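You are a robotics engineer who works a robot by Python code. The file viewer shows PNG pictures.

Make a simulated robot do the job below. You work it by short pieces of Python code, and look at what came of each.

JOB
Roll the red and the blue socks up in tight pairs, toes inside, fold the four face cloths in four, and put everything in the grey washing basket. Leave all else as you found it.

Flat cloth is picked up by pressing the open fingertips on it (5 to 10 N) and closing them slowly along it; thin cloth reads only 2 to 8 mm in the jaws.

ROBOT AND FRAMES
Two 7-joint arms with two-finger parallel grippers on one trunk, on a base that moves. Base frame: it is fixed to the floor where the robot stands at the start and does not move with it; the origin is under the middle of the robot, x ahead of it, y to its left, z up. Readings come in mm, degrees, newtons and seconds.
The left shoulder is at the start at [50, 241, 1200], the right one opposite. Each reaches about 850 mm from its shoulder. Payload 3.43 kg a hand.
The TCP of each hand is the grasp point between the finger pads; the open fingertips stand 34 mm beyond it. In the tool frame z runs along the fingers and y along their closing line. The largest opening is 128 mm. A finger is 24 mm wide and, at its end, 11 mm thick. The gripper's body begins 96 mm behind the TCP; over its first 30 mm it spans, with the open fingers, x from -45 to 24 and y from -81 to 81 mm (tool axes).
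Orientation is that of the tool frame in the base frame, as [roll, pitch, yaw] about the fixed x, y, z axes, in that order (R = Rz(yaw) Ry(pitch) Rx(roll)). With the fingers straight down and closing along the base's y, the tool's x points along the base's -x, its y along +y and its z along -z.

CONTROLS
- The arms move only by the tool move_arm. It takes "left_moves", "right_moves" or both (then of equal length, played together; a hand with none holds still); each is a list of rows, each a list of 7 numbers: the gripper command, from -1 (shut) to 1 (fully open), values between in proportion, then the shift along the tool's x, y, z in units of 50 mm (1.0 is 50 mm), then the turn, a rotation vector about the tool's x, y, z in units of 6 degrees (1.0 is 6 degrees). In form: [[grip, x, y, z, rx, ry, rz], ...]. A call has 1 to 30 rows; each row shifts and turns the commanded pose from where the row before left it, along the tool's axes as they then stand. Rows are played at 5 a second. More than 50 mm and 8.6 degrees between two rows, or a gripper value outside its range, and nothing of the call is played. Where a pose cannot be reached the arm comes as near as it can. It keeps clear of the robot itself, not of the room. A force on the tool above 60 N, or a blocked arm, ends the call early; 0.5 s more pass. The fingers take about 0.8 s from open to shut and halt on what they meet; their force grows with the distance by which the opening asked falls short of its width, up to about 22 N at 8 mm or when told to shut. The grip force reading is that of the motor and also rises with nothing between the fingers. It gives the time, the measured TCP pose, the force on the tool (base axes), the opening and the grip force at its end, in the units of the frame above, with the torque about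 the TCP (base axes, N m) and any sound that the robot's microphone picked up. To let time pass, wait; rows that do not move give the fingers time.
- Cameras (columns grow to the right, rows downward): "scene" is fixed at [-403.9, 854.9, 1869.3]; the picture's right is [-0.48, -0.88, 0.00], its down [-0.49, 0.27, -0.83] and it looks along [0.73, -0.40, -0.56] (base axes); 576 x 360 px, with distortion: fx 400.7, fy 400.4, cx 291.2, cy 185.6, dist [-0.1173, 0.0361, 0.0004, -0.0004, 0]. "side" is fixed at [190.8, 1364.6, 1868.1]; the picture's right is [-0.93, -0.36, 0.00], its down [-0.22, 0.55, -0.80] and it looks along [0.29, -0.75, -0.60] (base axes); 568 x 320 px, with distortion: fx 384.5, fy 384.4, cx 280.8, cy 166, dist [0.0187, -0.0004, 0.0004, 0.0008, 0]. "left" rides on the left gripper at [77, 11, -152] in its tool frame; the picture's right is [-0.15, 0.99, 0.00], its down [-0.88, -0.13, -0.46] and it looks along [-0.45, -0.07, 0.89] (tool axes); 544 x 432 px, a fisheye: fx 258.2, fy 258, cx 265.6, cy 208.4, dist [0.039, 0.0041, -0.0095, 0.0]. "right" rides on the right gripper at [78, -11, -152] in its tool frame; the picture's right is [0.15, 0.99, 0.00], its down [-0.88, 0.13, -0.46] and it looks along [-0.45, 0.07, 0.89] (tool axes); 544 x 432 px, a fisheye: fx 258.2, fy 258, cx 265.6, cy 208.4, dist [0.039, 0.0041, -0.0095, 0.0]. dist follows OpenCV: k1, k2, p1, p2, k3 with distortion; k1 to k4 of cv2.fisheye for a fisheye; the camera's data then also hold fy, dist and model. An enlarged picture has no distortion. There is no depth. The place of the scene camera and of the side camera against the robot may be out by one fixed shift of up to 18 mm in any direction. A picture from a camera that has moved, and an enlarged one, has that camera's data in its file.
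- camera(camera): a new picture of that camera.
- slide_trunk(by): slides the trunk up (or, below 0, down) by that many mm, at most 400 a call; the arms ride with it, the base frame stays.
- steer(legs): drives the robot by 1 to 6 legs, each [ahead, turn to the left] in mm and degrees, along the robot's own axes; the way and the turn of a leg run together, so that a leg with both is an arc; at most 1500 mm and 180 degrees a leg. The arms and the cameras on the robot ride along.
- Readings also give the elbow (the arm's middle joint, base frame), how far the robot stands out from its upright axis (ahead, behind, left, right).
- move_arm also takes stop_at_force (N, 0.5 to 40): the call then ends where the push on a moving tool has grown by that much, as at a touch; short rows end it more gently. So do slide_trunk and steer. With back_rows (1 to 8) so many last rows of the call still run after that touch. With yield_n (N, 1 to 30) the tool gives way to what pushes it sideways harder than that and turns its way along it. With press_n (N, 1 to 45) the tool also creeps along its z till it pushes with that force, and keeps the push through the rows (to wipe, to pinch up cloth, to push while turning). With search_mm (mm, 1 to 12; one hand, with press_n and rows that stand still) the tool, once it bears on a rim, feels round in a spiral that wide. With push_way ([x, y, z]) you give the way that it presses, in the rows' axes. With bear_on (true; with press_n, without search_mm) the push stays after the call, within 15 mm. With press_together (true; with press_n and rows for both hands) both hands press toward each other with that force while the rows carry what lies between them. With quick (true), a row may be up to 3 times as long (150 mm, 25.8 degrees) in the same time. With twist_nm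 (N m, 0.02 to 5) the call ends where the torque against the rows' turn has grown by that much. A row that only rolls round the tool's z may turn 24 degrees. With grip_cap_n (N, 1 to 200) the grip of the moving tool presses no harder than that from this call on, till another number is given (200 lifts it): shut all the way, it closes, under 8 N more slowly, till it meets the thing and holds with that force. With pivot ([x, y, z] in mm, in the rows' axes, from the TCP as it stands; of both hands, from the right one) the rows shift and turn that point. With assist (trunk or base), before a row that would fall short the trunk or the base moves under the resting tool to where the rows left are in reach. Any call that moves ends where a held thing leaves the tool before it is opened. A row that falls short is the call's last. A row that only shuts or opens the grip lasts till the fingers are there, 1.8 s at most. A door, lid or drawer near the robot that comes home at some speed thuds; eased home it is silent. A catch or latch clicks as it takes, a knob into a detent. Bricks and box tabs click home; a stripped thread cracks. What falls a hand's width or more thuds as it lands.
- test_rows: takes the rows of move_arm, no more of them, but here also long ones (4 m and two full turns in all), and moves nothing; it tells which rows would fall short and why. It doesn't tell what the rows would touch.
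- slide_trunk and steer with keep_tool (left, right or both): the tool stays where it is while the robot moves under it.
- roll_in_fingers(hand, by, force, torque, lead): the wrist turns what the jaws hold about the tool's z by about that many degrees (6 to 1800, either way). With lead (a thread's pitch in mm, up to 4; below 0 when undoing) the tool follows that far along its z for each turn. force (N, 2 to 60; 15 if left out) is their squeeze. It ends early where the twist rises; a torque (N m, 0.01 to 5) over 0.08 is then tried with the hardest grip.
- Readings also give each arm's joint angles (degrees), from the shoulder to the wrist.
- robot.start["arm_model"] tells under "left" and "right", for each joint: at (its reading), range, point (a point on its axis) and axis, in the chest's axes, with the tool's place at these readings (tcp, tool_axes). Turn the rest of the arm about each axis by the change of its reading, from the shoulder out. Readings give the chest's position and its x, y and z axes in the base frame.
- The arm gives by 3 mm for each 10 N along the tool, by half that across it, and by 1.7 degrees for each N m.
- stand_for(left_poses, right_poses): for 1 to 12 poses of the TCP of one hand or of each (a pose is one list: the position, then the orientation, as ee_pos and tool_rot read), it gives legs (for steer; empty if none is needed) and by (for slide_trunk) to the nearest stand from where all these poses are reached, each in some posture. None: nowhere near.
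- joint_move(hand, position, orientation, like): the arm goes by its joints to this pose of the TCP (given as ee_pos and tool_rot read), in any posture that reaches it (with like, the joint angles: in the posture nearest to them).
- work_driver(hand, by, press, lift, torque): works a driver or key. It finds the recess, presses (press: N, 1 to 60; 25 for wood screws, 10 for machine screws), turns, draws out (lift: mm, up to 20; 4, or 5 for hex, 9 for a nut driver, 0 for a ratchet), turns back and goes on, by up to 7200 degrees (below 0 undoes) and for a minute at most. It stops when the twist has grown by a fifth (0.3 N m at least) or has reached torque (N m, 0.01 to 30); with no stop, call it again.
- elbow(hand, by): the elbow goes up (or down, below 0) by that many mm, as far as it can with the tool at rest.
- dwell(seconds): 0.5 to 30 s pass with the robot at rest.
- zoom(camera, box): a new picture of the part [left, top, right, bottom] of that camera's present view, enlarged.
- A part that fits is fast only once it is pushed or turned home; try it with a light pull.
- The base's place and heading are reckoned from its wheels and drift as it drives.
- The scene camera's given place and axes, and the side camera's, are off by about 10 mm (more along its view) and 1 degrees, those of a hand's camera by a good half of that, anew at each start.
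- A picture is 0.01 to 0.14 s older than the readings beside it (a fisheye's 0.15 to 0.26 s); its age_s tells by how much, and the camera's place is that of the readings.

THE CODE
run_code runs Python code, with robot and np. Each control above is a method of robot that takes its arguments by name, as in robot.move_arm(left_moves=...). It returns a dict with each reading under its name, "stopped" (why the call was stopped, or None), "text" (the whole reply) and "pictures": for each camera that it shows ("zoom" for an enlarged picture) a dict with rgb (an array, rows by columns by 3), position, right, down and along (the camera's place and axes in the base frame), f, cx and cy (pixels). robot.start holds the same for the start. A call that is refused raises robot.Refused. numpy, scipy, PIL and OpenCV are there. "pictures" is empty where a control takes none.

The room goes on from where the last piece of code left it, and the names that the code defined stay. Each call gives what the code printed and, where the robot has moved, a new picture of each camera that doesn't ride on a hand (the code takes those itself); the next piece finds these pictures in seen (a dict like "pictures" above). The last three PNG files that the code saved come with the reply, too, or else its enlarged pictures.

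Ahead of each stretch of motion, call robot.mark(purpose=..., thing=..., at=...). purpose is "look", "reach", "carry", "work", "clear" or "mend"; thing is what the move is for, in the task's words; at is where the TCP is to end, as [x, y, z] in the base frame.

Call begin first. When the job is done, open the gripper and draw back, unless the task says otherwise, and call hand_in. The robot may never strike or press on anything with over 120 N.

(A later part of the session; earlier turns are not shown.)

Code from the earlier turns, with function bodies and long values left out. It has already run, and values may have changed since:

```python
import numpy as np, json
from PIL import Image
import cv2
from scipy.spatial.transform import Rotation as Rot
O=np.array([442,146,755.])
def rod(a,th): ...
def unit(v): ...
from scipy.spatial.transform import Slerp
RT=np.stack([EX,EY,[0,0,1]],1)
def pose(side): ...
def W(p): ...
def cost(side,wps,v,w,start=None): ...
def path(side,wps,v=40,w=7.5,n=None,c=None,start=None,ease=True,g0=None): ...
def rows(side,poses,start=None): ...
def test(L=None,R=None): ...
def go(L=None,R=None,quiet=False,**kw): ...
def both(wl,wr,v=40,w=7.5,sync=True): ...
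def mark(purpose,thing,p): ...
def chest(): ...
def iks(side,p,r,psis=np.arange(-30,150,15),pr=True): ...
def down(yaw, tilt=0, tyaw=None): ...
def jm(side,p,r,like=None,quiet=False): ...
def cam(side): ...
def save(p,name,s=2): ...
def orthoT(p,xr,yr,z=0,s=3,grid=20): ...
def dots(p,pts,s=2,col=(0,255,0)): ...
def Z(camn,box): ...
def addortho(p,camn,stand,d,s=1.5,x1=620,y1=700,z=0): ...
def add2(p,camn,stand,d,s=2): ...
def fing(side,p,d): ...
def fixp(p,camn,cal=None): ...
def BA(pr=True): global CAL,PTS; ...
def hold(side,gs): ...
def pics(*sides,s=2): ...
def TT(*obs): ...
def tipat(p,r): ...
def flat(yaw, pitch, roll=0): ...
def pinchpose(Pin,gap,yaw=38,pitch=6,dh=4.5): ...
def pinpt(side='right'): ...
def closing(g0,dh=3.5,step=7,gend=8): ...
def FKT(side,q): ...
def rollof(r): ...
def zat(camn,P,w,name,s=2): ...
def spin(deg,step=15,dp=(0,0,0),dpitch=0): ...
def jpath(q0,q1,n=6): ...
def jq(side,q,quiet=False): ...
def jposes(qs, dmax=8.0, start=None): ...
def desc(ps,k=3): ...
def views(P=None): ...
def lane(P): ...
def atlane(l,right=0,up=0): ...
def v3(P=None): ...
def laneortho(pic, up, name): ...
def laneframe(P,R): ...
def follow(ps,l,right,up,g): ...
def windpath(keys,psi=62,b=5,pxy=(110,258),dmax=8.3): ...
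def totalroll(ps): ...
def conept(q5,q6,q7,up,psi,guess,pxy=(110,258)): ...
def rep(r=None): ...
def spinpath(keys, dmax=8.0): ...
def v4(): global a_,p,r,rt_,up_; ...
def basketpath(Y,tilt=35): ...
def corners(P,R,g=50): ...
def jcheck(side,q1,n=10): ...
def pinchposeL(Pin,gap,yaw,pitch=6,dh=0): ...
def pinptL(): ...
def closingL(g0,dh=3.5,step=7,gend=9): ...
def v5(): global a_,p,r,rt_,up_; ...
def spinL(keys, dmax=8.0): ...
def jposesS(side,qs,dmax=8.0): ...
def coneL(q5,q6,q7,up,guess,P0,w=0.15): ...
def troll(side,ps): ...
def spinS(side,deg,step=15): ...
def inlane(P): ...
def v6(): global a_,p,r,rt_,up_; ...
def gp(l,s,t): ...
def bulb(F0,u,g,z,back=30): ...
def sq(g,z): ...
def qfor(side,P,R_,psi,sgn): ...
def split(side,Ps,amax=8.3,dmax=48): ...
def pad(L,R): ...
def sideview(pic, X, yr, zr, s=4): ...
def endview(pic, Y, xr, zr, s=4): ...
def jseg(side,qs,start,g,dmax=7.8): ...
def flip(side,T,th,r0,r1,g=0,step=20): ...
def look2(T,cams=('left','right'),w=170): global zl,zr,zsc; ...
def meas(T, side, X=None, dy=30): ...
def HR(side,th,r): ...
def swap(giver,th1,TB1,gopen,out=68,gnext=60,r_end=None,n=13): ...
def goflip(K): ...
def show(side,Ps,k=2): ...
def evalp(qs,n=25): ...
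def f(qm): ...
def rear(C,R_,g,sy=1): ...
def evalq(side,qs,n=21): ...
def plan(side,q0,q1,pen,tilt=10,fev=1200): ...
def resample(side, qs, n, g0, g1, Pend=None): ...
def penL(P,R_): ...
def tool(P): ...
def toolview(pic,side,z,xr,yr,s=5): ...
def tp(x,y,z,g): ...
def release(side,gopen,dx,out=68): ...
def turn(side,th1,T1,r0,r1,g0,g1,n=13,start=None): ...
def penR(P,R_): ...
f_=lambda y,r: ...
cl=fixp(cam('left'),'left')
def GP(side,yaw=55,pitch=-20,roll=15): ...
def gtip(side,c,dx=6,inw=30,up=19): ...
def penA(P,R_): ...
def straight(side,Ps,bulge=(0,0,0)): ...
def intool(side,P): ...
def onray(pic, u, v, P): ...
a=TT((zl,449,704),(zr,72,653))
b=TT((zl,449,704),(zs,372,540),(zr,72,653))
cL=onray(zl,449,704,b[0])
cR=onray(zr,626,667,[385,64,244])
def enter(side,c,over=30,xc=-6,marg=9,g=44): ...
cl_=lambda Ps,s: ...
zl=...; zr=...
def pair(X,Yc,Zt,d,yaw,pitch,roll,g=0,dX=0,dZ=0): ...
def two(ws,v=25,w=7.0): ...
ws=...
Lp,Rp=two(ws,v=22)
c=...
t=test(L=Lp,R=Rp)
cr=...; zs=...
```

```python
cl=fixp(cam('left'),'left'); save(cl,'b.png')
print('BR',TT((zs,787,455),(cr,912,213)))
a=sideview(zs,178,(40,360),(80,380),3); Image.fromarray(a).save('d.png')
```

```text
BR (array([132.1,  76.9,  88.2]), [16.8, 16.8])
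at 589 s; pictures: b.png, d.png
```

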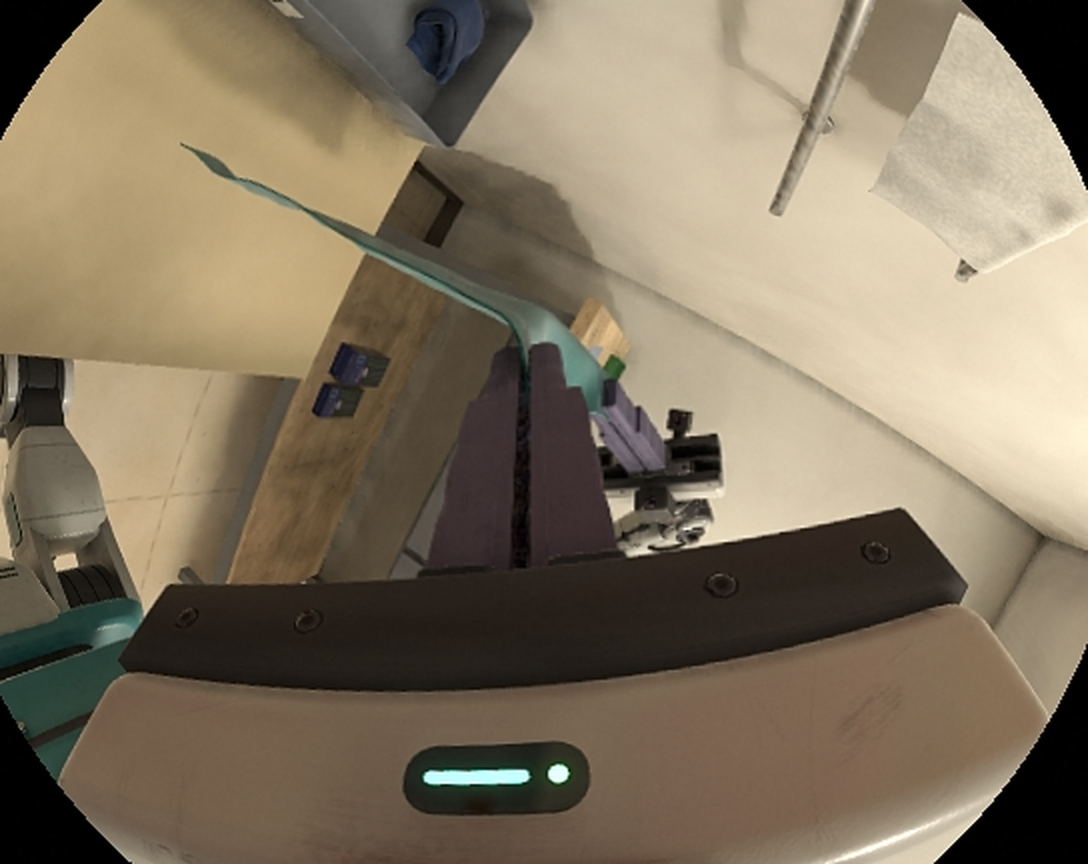

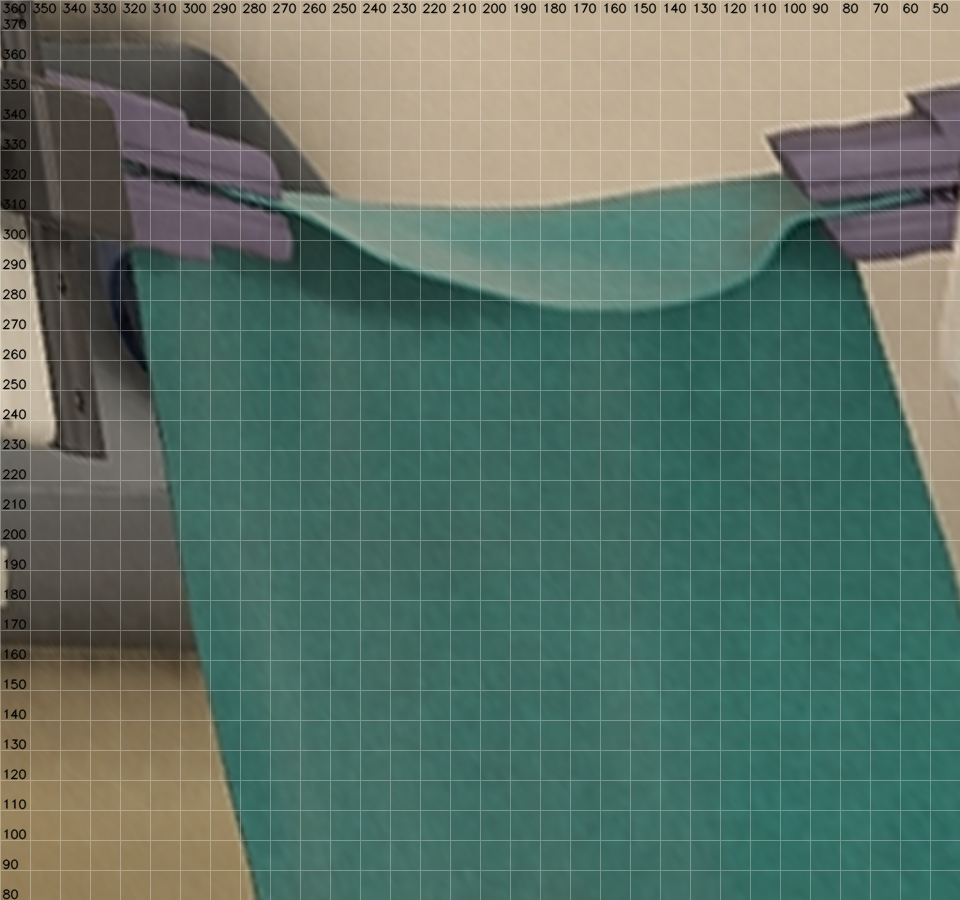

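```python
def colmask(im,name):
    hsv=cv2.cvtColor(np.ascontiguousarray(im),cv2.COLOR_RGB2HSV).astype(int); H,S,V=hsv[...,0],hsv[...,1],hsv[...,2]
    if name=='teal': return (H>70)&(H<100)&(S>50)
zs=zat('scene',np.array([165,200,220.]),190,'a.png'); cl=fixp(cam('left'),'left'); cr=fixp(cam('right'),'right')
Image.fromarray(np.hstack([np.array(Image.fromarray(x['rgb']).resize((1088,864),Image.LANCZOS)) for x in (cl,cr)])).save('b.png')
a=sideview(zs,178,(40,360),(70,370),3); Image.fromarray(a).save('d.png')
```

```text
at 589 s; pictures: a.png, d.png
```

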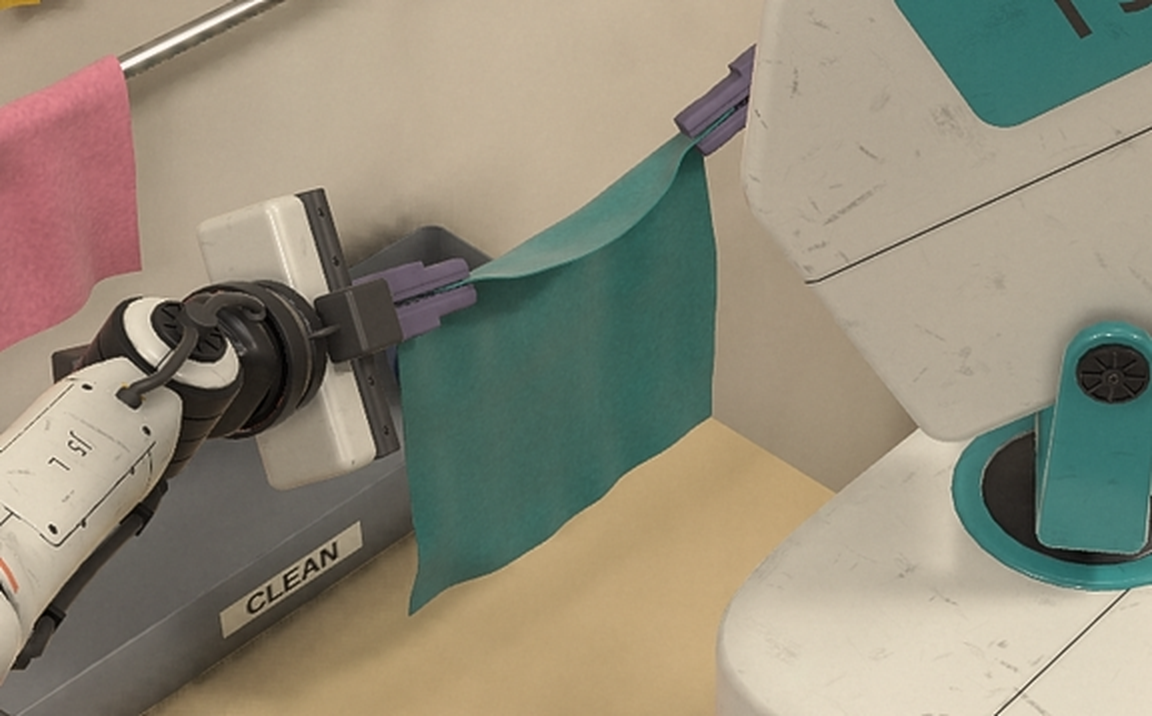

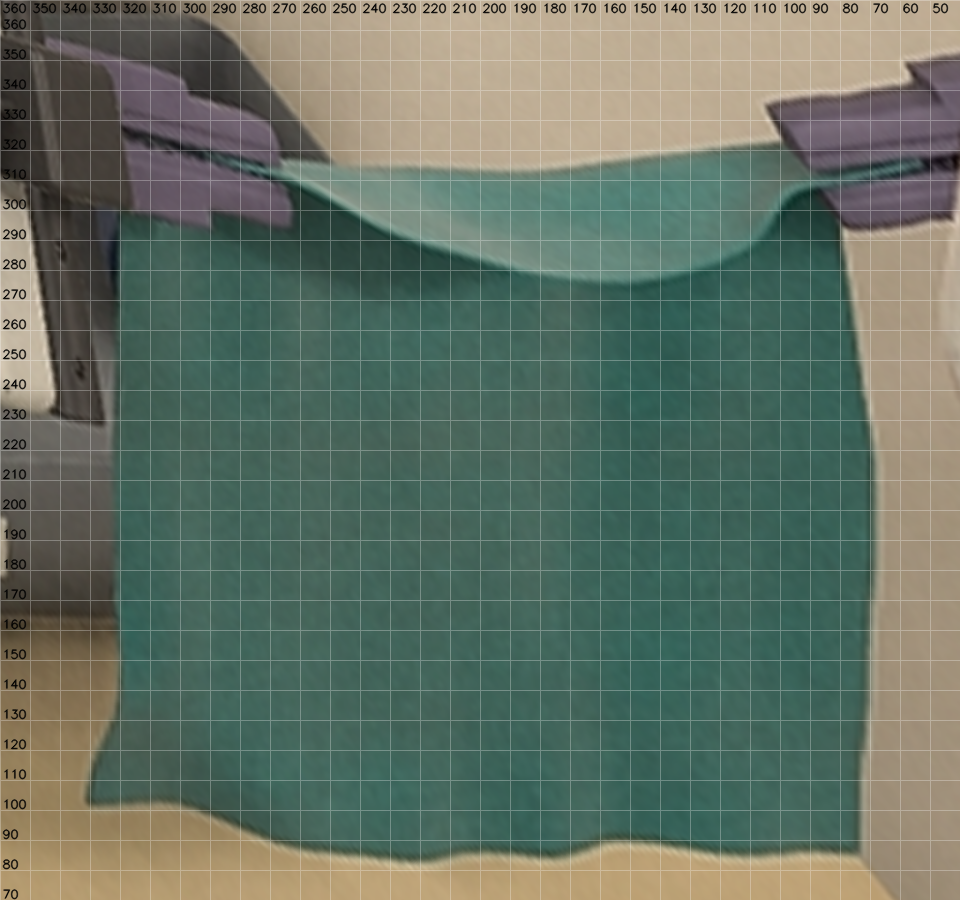

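```python
ws=[pair(122,205,290,185,72,27,120),pair(108,208,250,187,72,28,120),pair(150,208,212,188,72,29,118),pair(212,208,160,188,71,31,114),pair(272,208,110,188,70,33,110)]
Lp,Rp=two(ws,v=19)
t=test(L=Lp,R=Rp)
if 'every row' in t:
    mark('work','teal face cloth',Rp[-1][0]); go(L=Lp,R=Rp)
    zs=zat('scene',np.array([200,208,40.]),170,'a.png'); zd=zat('side',np.array([200,208,40.]),150,'b.png'); cl=fixp(cam('left'),'left'); cr=fixp(cam('right'),'right')
    Image.fromarray(np.hstack([orthoT(x,(90,320),(50,370),4,2) for x in (zs,cl,cr)])).save('d.png')
```

```text
test 18 rows: every row is in reach
L p [263.  328.5 128.7] z [ 0.29 -0.79 -0.54] x [ 0.82  0.5  -0.29] F [-3.   1.   2.6] gap 2.0 gf 22.0 q [  95.   32. -120.   86.  -17.   18.   34.]
R p [262.6  87.8 128.4] z [ 0.29  0.79 -0.54] x [ 0.82 -0.5  -0.29] F [ 2.7 -0.9 -2.3] gap 2.0 gf 21.5 q [ 47.  52. -45.  78. -65.  63.  44.]
t 593.2 stopped None chestz 1131.3 {}
at 593 s; pictures: scene, side, a.png, b.png, d.png
```

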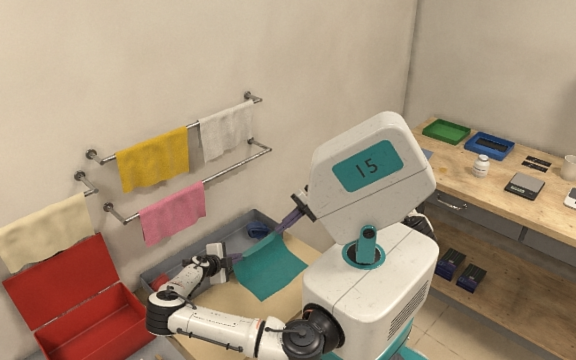

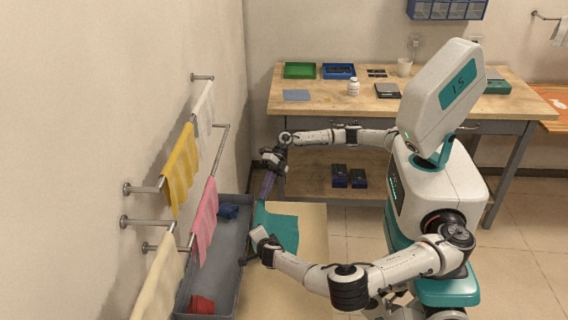

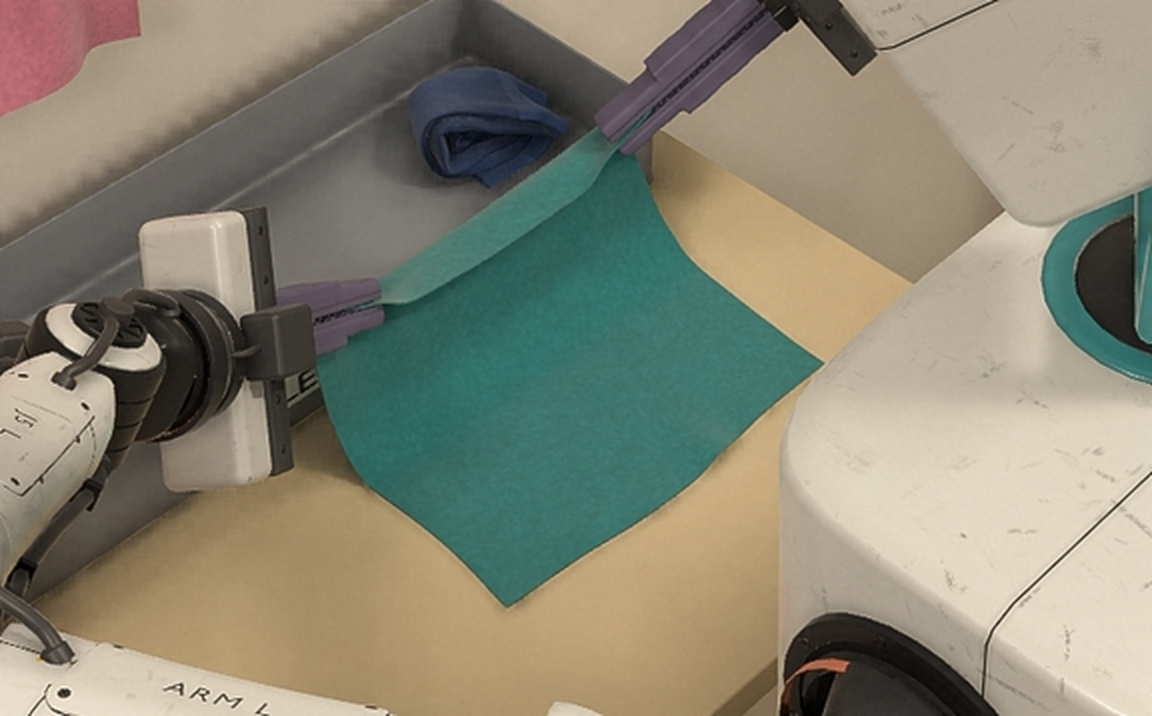

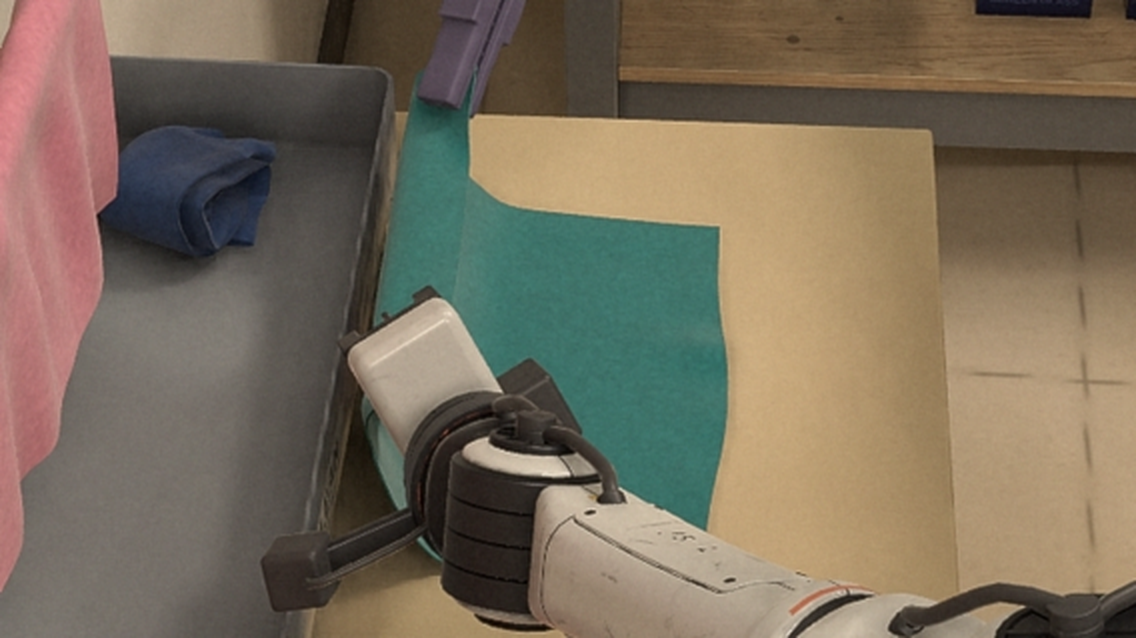

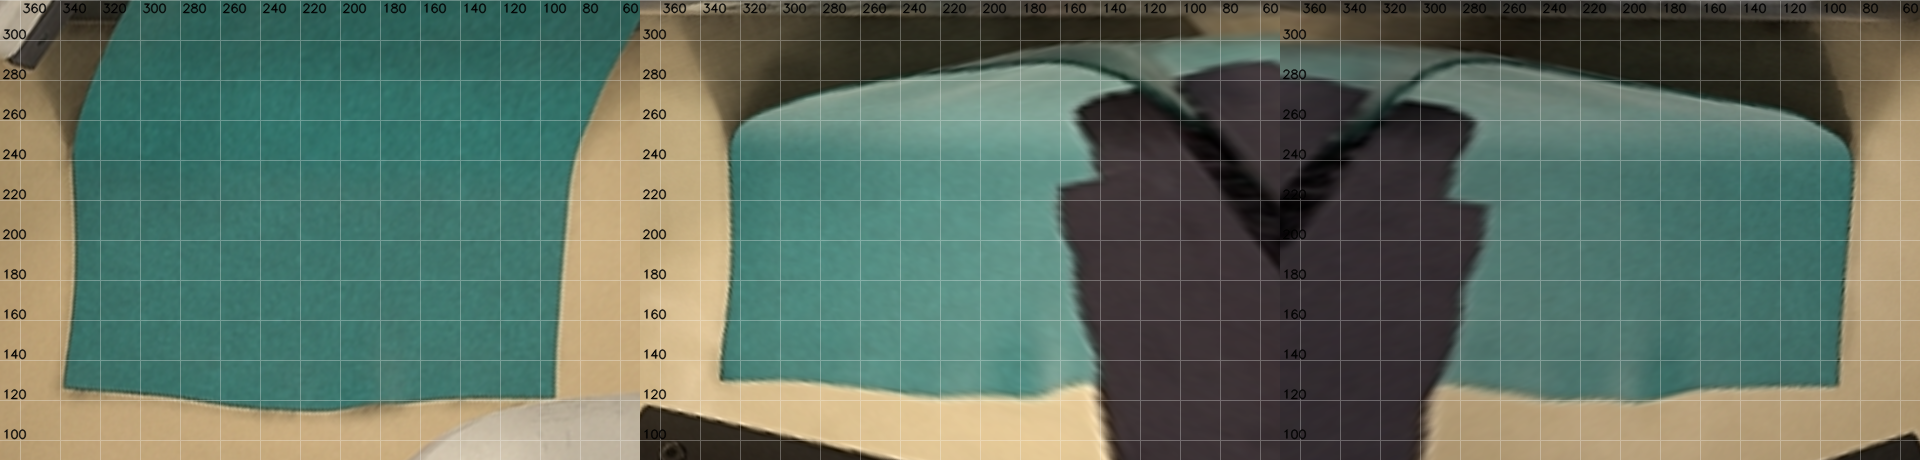

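```python
ws=[pair(243,209,100,188,70,34,105),pair(200,210,78,188,69,36,98),pair(165,210.5,48,188,68,38,92,dX=2),pair(145,210.5,19,188,68,39,90,dX=3)]
Lp,Rp=two(ws,v=17)
for s,Ps in (('left',Lp),('right',Rp)):
    P,R_,g=Ps[-1]; print(corners(P,R_,2)[:,2].round())
t=test(L=Lp,R=Rp)
if 'every row' in t:
    mark('work','teal face cloth',Rp[-1][0]); go(L=Lp,R=Rp)
    zs=zat('scene',np.array([190,208,20.]),150,'a.png'); cl=zat('left',np.array([160,300,10.]),200,'b.png'); cr=zat('right',np.array([160,120,10.]),200,'c.png')
```

```text
[ 10.  28.  10.  28.  43.  83. 159. 199.  43.  83. 159. 199.  85. 110. 116. 141. 100. 126. 150. 175.]
[ 28.  10.  28.  10. 159. 199.  43.  83. 159. 199.  43.  83. 116. 141.  85. 110. 150. 175. 100. 126.]
test 11 rows: every row is in reach
L p [136.1 328.1  40.1] z [ 0.29 -0.72 -0.63] x [0.93 0.38 0.  ] F [-1.7  0.2  2. ] gap 2.0 gf 22.4 q [  97.   32. -137.  110.  -28.  -10.   25.]
R p [133.4  91.3  40.2] z [ 0.29  0.72 -0.63] x [ 0.93 -0.37 -0.  ] F [ 3.   1.5 -1.7] gap 2.0 gf 21.8 q [ 24.  69. -46. 105. -69.  42.  27.]
t 596.0 stopped None chestz 1131.3 {}
at 596 s; pictures: scene, side, a.png, b.png, c.png
```

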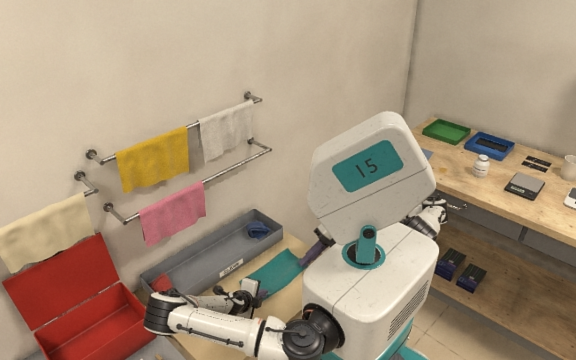

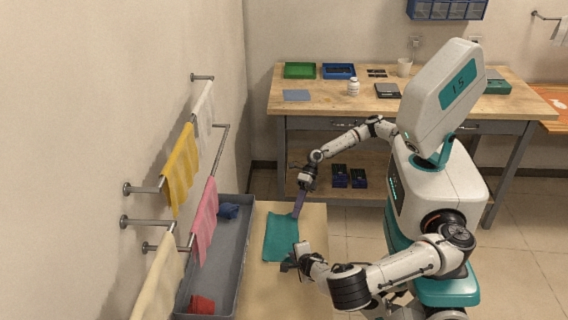

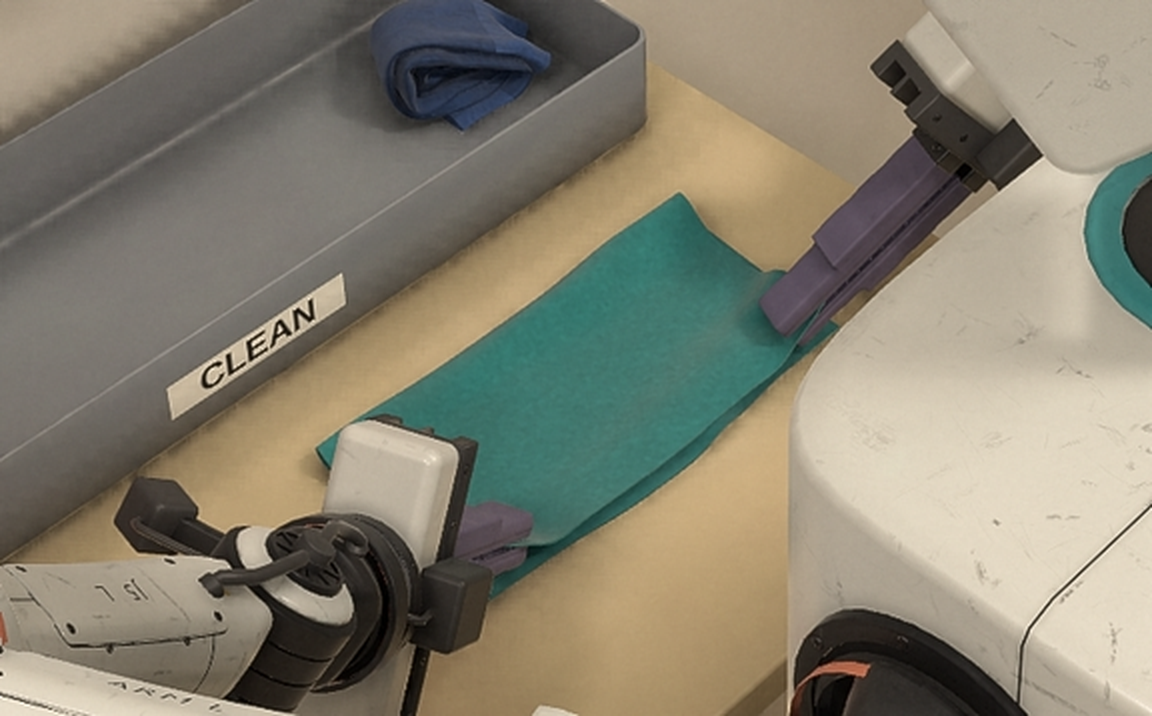

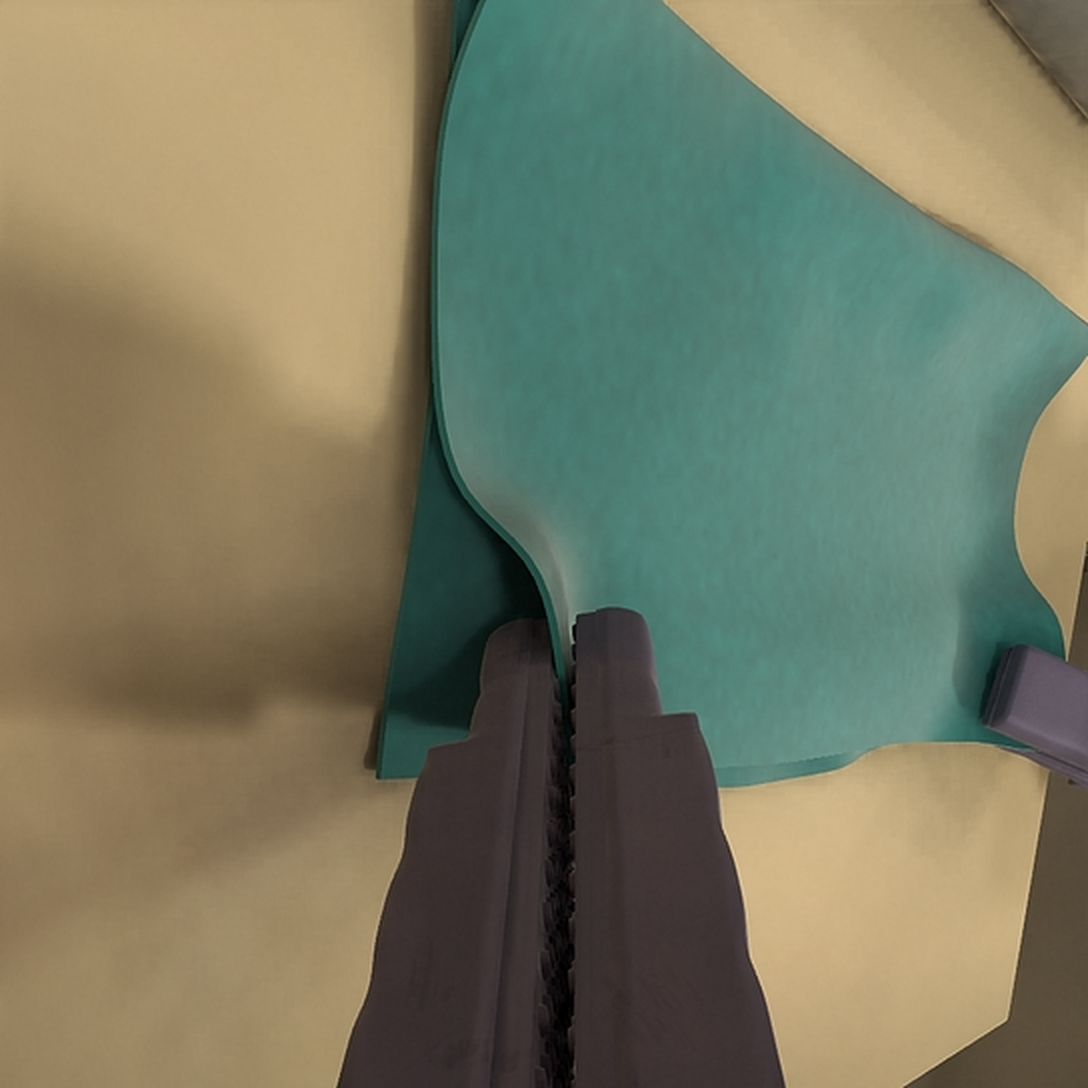

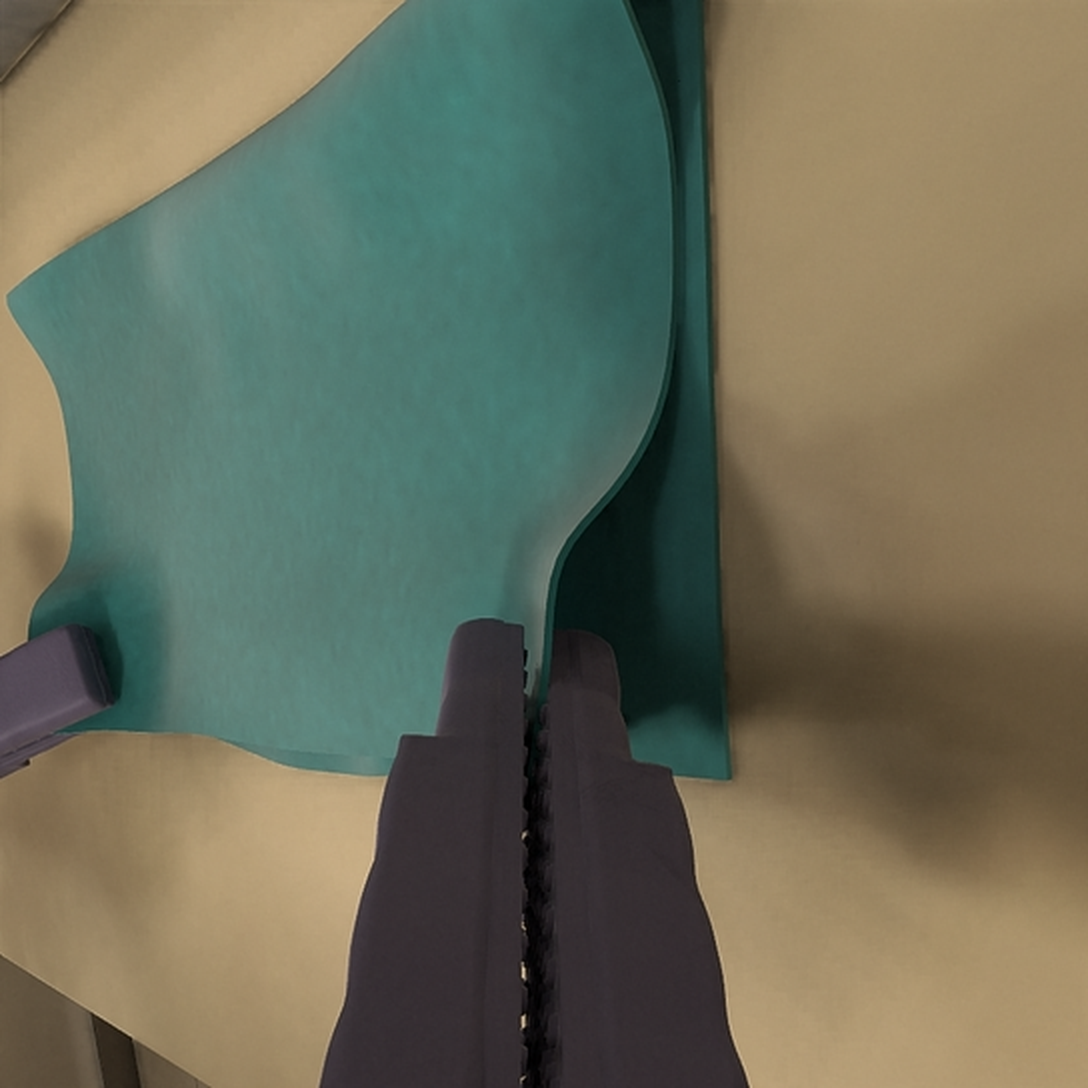

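```python
def letgo(side,dx=-3,g=20):
    p,r=pose(side); up=np.array([0,0,1.]); A=[(p+[dx*.6,0,0],r,0),(p+[dx,0,2],r,g),(p+[dx,0,5],r,g),(p+[dx,0,6],r,g)]
    h_=unit([r[0,2],r[1,2],0])
    A+=[(p+[dx,0,6+u]-h_*d,r,g) for d,u in ((3,0),(10,1),(20,3),(32,7),(44,16),(54,32),(60,48))]
    return A
Lp,Rp=letgo('left'),letgo('right')
mark('clear','teal face cloth',Rp[-1][0]); go(L=Lp,R=Rp)
zs=zat('scene',np.array([190,208,20.]),150,'a.png'); zd=zat('side',np.array([190,208,20.]),130,'b.png'); cl=fixp(cam('left'),'left'); cr=fixp(cam('right'),'right')
Image.fromarray(np.hstack([orthoT(x,(90,290),(60,360),7,2) for x in (zs,cl,cr)])).save('d.png')
```

```text
L p [110.4 384.1  94.7] z [ 0.29 -0.72 -0.63] x [0.93 0.38 0.  ] F [-2.6  1.3  1.4] gap 20.1 gf 0.0 q [ 110.   44. -144.  122.  -28.   -5.   23.]
R p [107.5  36.1  94.9] z [ 0.29  0.72 -0.63] x [ 0.93 -0.38  0.  ] F [ 2.9 -0.7 -3. ] gap 20.1 gf 0.1 q [ 18.  84. -39. 109. -52.  43.  17.]
t 598.7 stopped None chestz 1131.3 {}
at 599 s; pictures: scene, side, a.png, b.png, d.png
```

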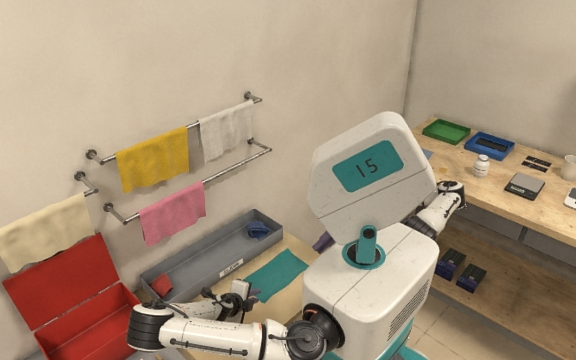

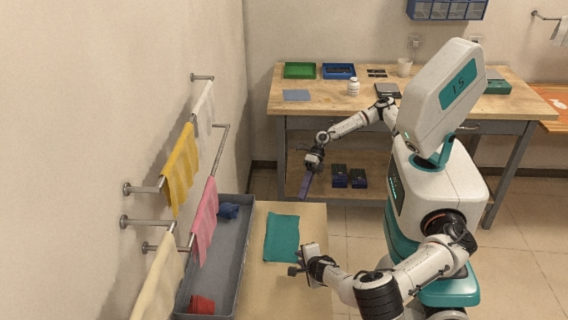

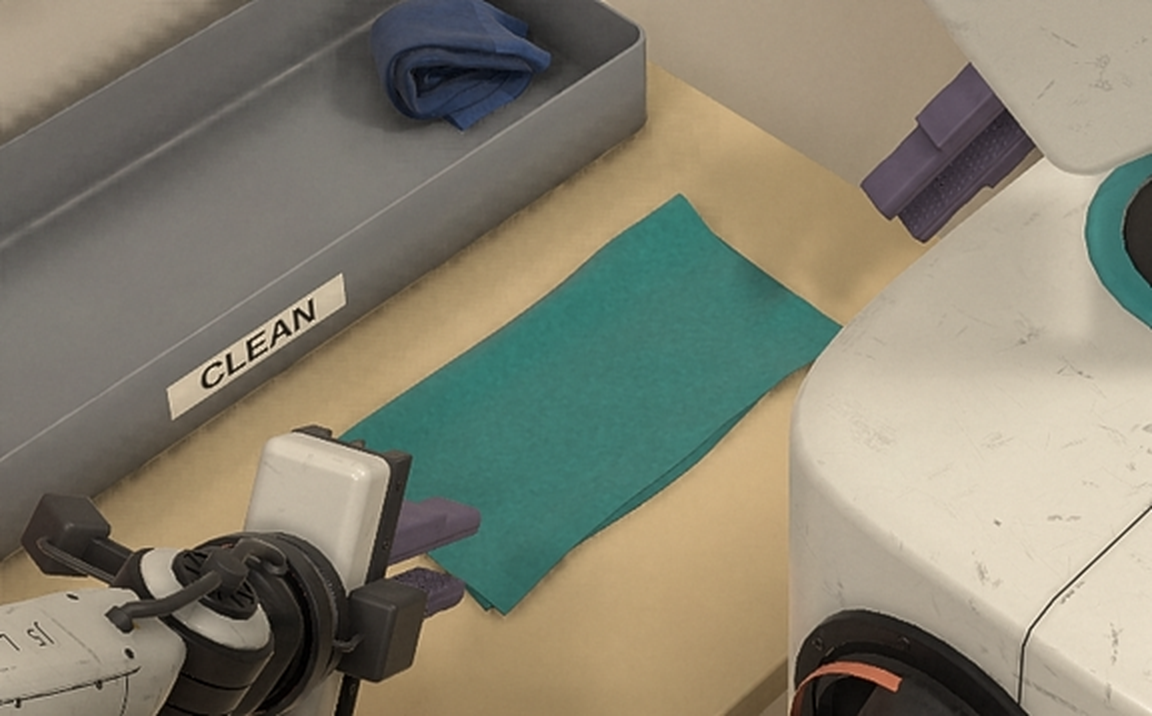

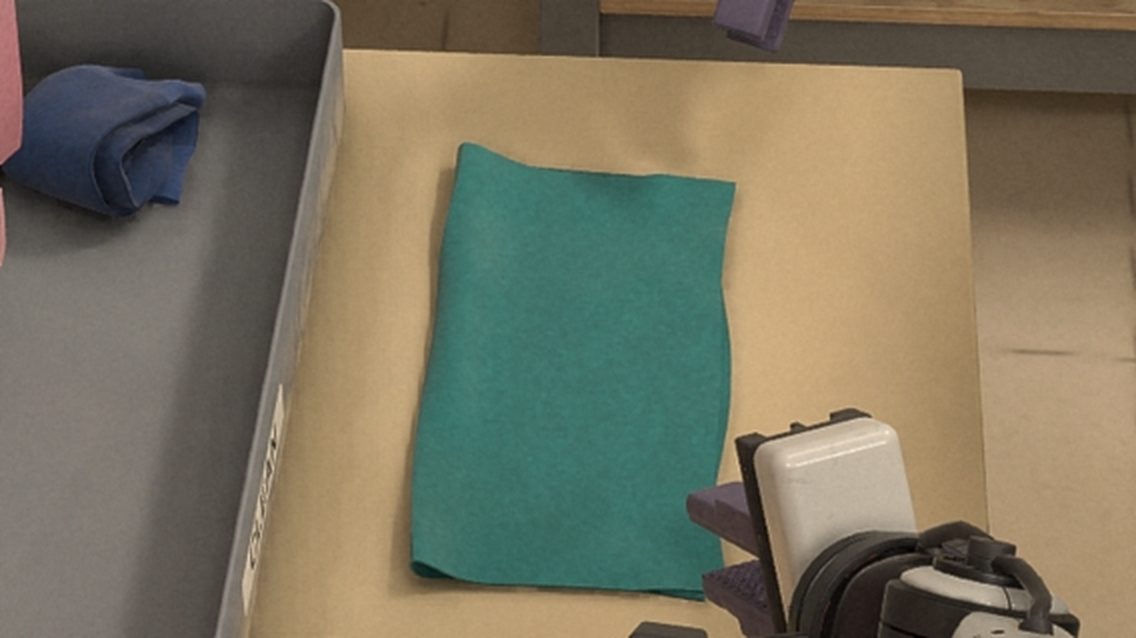

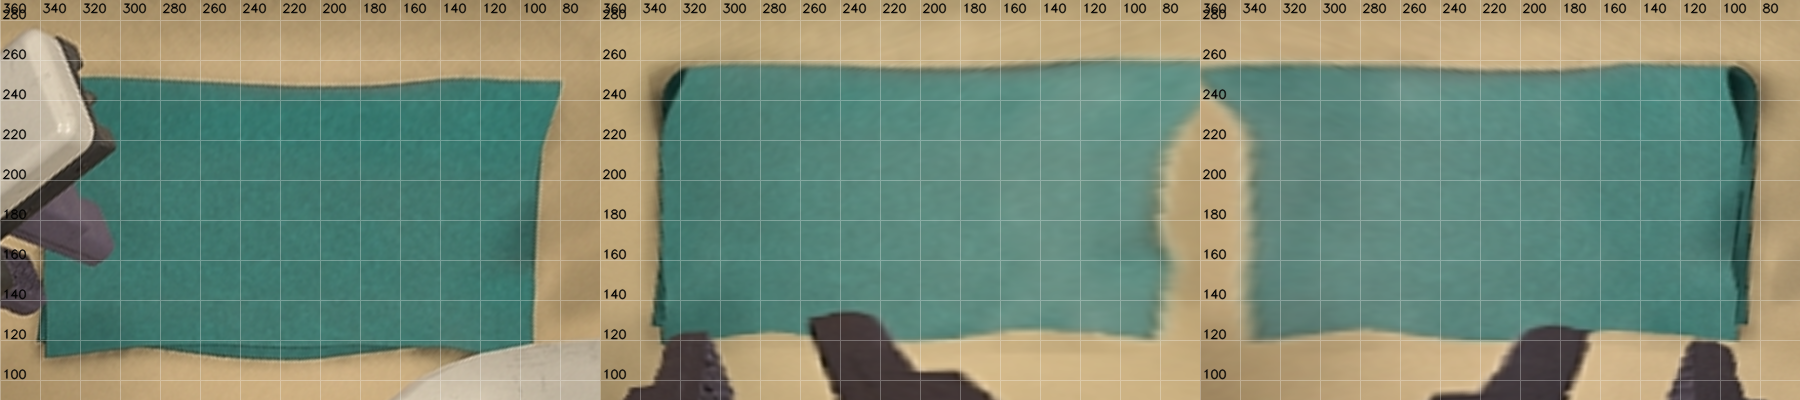

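```python
RP=flat(0,52,0)
def cpose(C,R_): return np.array(C,float)-34*R_[:,2]+12*R_[:,0]   # C = middle of the fingertips' lower edge
iks('right',cpose([187,208,30],RP),RP,np.arange(15,125,15))
iks('right',cpose([400,290,190],RP),RP,np.arange(15,125,15))
Rr=rod([1,0,0],np.radians(25))@RP
iks('right',cpose([400,175,20],Rr),Rr,np.arange(15,125,15)); print(Rr.round(2))
```

```text
right [175.52 208.    64.18]
    15 [  12.    2.  -28.  120.  -10.  -96. -154.] elb [-176.   74.   77.] m 18
    30 [  19.   13.  -37.  120.   -2.  -97. -141.] elb [-143.   19.   93.] m 18
    45 [  28.   22.  -48.  120.    7.  -96. -128.] elb [-108.  -28.  125.] m 19
    60 [  40.   30.  -61.  120.   15.  -94. -115.] elb [-73. -63. 169.] m 21
    75 [  54.   34.  -76.  120.   23.  -89. -102.] elb [-40. -83. 222.] m 24
    75 [  54.   34.  -76.  120. -157.   89.   78.] elb [-40. -83. 222.] m 7
    90 [ 69.  36. -93. 120.  30. -84. -91.] elb [-11. -88. 282.] m 24
    90 [  69.   36.  -93.  120. -150.   84.   89.] elb [-11. -88. 282.] m 14
    105 [  84.   33. -110.  120.   35.  -77.  -79.] elb [ 10. -77. 343.] m 24
    105 [  84.   33. -110.  120. -145.   77.  101.] elb [ 10. -77. 343.] m 19
    120 [  98.   27. -124.  120.   39.  -69.  -68.] elb [ 24. -51. 402.] m 23
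    120 [  98.   27. -124.  120. -141.   69.  112.] elb [ 24. -51. 402.] m 23
right [388.52 290.   224.18]
    15 [  63.  -16.  -17.   61.   -7.  -90. -157.] elb [ 13. 170. 259.] m 7
    30 [  66.  -10.  -30.   61.    6.  -90. -149.] elb [ 26. 138. 268.] m 13
    45 [  70.   -4.  -42.   61.   19.  -88. -142.] elb [ 37. 110. 286.] m 19
    45 [  70.   -4.  -42.   61. -161.   88.   38.] elb [ 37. 110. 286.] m 3
    60 [  76.    1.  -55.   61.   31.  -85. -135.] elb [ 45.  86. 312.] m 24
    60 [  76.    1.  -55.   61. -149.   85.   45.] elb [ 45.  86. 312.] m 15
    75 [  82.    5.  -69.   61.   43.  -80. -129.] elb [ 50.  69. 343.] m 28
    75 [  82.    5.  -69.   61. -137.   80.   51.] elb [ 50.  69. 343.] m 27
    90 [  90.    7.  -82.   61.   55.  -74. -123.] elb [ 52.  60. 377.] m 30
    90 [  90.    7.  -82.   61. -125.   74.   57.] elb [ 52.  60. 377.] m 30
    105 [  97.    7.  -96.   61.   66.  -68. -119.] elb [ 50.  60. 413.] m 30
    105 [  97.    7.  -96.   61. -114.   68.   61.] elb [ 50.  60. 413.] m 30
    120 [ 104.    5. -110.   61.   78.  -60. -117.] elb [ 44.  68. 447.] m 28
    120 [ 104.    5. -110.   61. -102.   60.   63.] elb [ 44.  68. 447.] m 28
right [388.52 160.55  50.98]
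    15 [  40.    8.  -13.   69.   29.  -64. -163.] elb [-46.  38. 152.] m 9
    15 [  40.    8.  -13.   69. -151.   64.   17.] elb [-46.  38. 152.] m 13
    30 [  43.   16.  -26.   69.   38.  -60. -155.] elb [-41.   0. 167.] m 17
    30 [  43.   16.  -26.   69. -142.   60.   25.] elb [-41.   0. 167.] m 22
    45 [  47.   23.  -40.   69.   46.  -54. -147.] elb [-33. -32. 191.] m 25
    45 [  47.   23.  -40.   69. -134.   54.   33.] elb [-33. -32. 191.] m 30
    60 [  54.   28.  -55.   69.   54.  -47. -140.] elb [-24. -57. 221.] m 32
    60 [  54.   28.  -55.   69. -126.   47.   40.] elb [-24. -57. 221.] m 38
    75 [  63.   32.  -72.   69.   61.  -40. -133.] elb [-12. -72. 257.] m 39
    75 [  63.   32.  -72.   69. -119.   40.   47.] elb [-12. -72. 257.] m 45
    90 [  73.   33.  -90.   69.   68.  -32. -127.] elb [  0. -77. 296.] m 45
    90 [  73.   33.  -90.   69. -112.   32.   53.] elb [  0. -77. 296.] m 52
    105 [  82.   32. -108.   69.   76.  -24. -121.] elb [ 12. -72. 334.] m 39
    105 [  82.   32. -108.   69. -104.   24.   59.] elb [ 12. -72. 334.] m 39
    120 [  91.   28. -125.   69.   84.  -16. -117.] elb [ 23. -56. 370.] m 22
    120 [  91.   28. -125.   69.  -96.   16.   63.] elb [ 23. -56. 370.] m 22
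[[ 0.79  0.    0.62]
 [-0.26 -0.91  0.33]
 [ 0.56 -0.42 -0.71]]
at 599 s; pictures: none, as the robot has not moved
```

```python
C=np.array([188,208,9.])
Rmid=Slerp([0,1],Rot.from_matrix([pose('right')[1],RP]))(0.6).as_matrix()
Pp=path('right',[(cpose([165,160,62],Rmid),Rmid,36),(cpose(C+[0,0,22],RP),RP,40)],v=30)
test(R=Pp+path('right',[(cpose([200,215,150],RP),RP,40),(cpose([395,290,190],RP),RP,40),(cpose([400,175,20],Rr),Rr,40)],start=Pp[-1][:2],v=45))
show('right',Pp,2)
```

```text
test 24 rows: every row is in reach
[124.  71.  72.] z [ 0.31  0.68 -0.66] x [ 0.93 -0.37  0.05] minZ 45.0 maxX 172.0 maxY 98.0
[148. 109.  69.] z [ 0.37  0.54 -0.76] x [ 0.92 -0.33  0.21] minZ 45.0 maxX 182.0 maxY 141.0
[168. 143.  68.] z [ 0.44  0.37 -0.82] x [ 0.89 -0.26  0.36] minZ 47.0 maxX 186.0 maxY 178.0
[183. 174.  63.] z [ 0.52  0.21 -0.83] x [ 0.85 -0.16  0.49] minZ 48.0 maxX 195.0 maxY 223.0
[195. 202.  44.] z [ 0.6   0.04 -0.8 ] x [ 0.8  -0.03  0.6 ] minZ 35.0 maxX 205.0 maxY 272.0
at 599 s; pictures: scene, side
```

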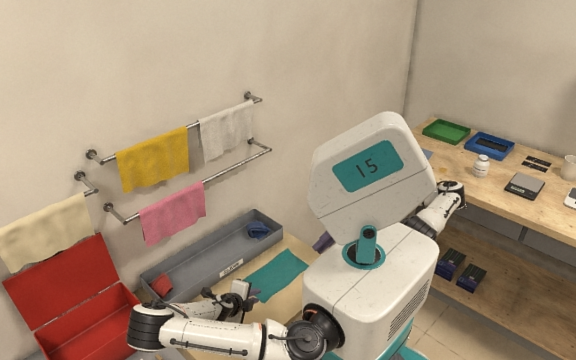

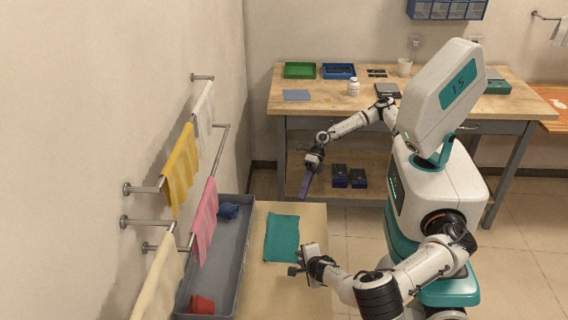

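```python
Pp=path('right',[(cpose([165,160,62],Rmid),Rmid,36),(cpose(C+[0,0,22],RP),RP,40),(cpose(C+[0,0,4],RP),RP,40)],v=28)
mark('reach','teal face cloth',cpose(C,RP)); go(R=Pp)
cr=fixp(cam('right'),'right'); save(cr,'a.png'); Image.fromarray(orthoT(cr,(100,290),(60,360),7,3)).save('d.png')
```

```text
L p [110.4 383.9  94.4] z [ 0.29 -0.72 -0.63] x [0.93 0.38 0.  ] F [-2.8  1.1  1.4] gap 20.1 gf 0.0 q [ 110.   44. -144.  122.  -28.   -5.   23.]
R p [176.4 208.2  47. ] z [ 0.62  0.   -0.78] x [ 0.78 -0.    0.62] F [ 3.5 -1.6  1. ] gap 40.1 gf 0.1 q [  46.   33.  -71.  118. -162.   89.   73.]
t 601.2 stopped None chestz 1131.3 {}
at 601 s; pictures: scene, side, a.png, d.png
```

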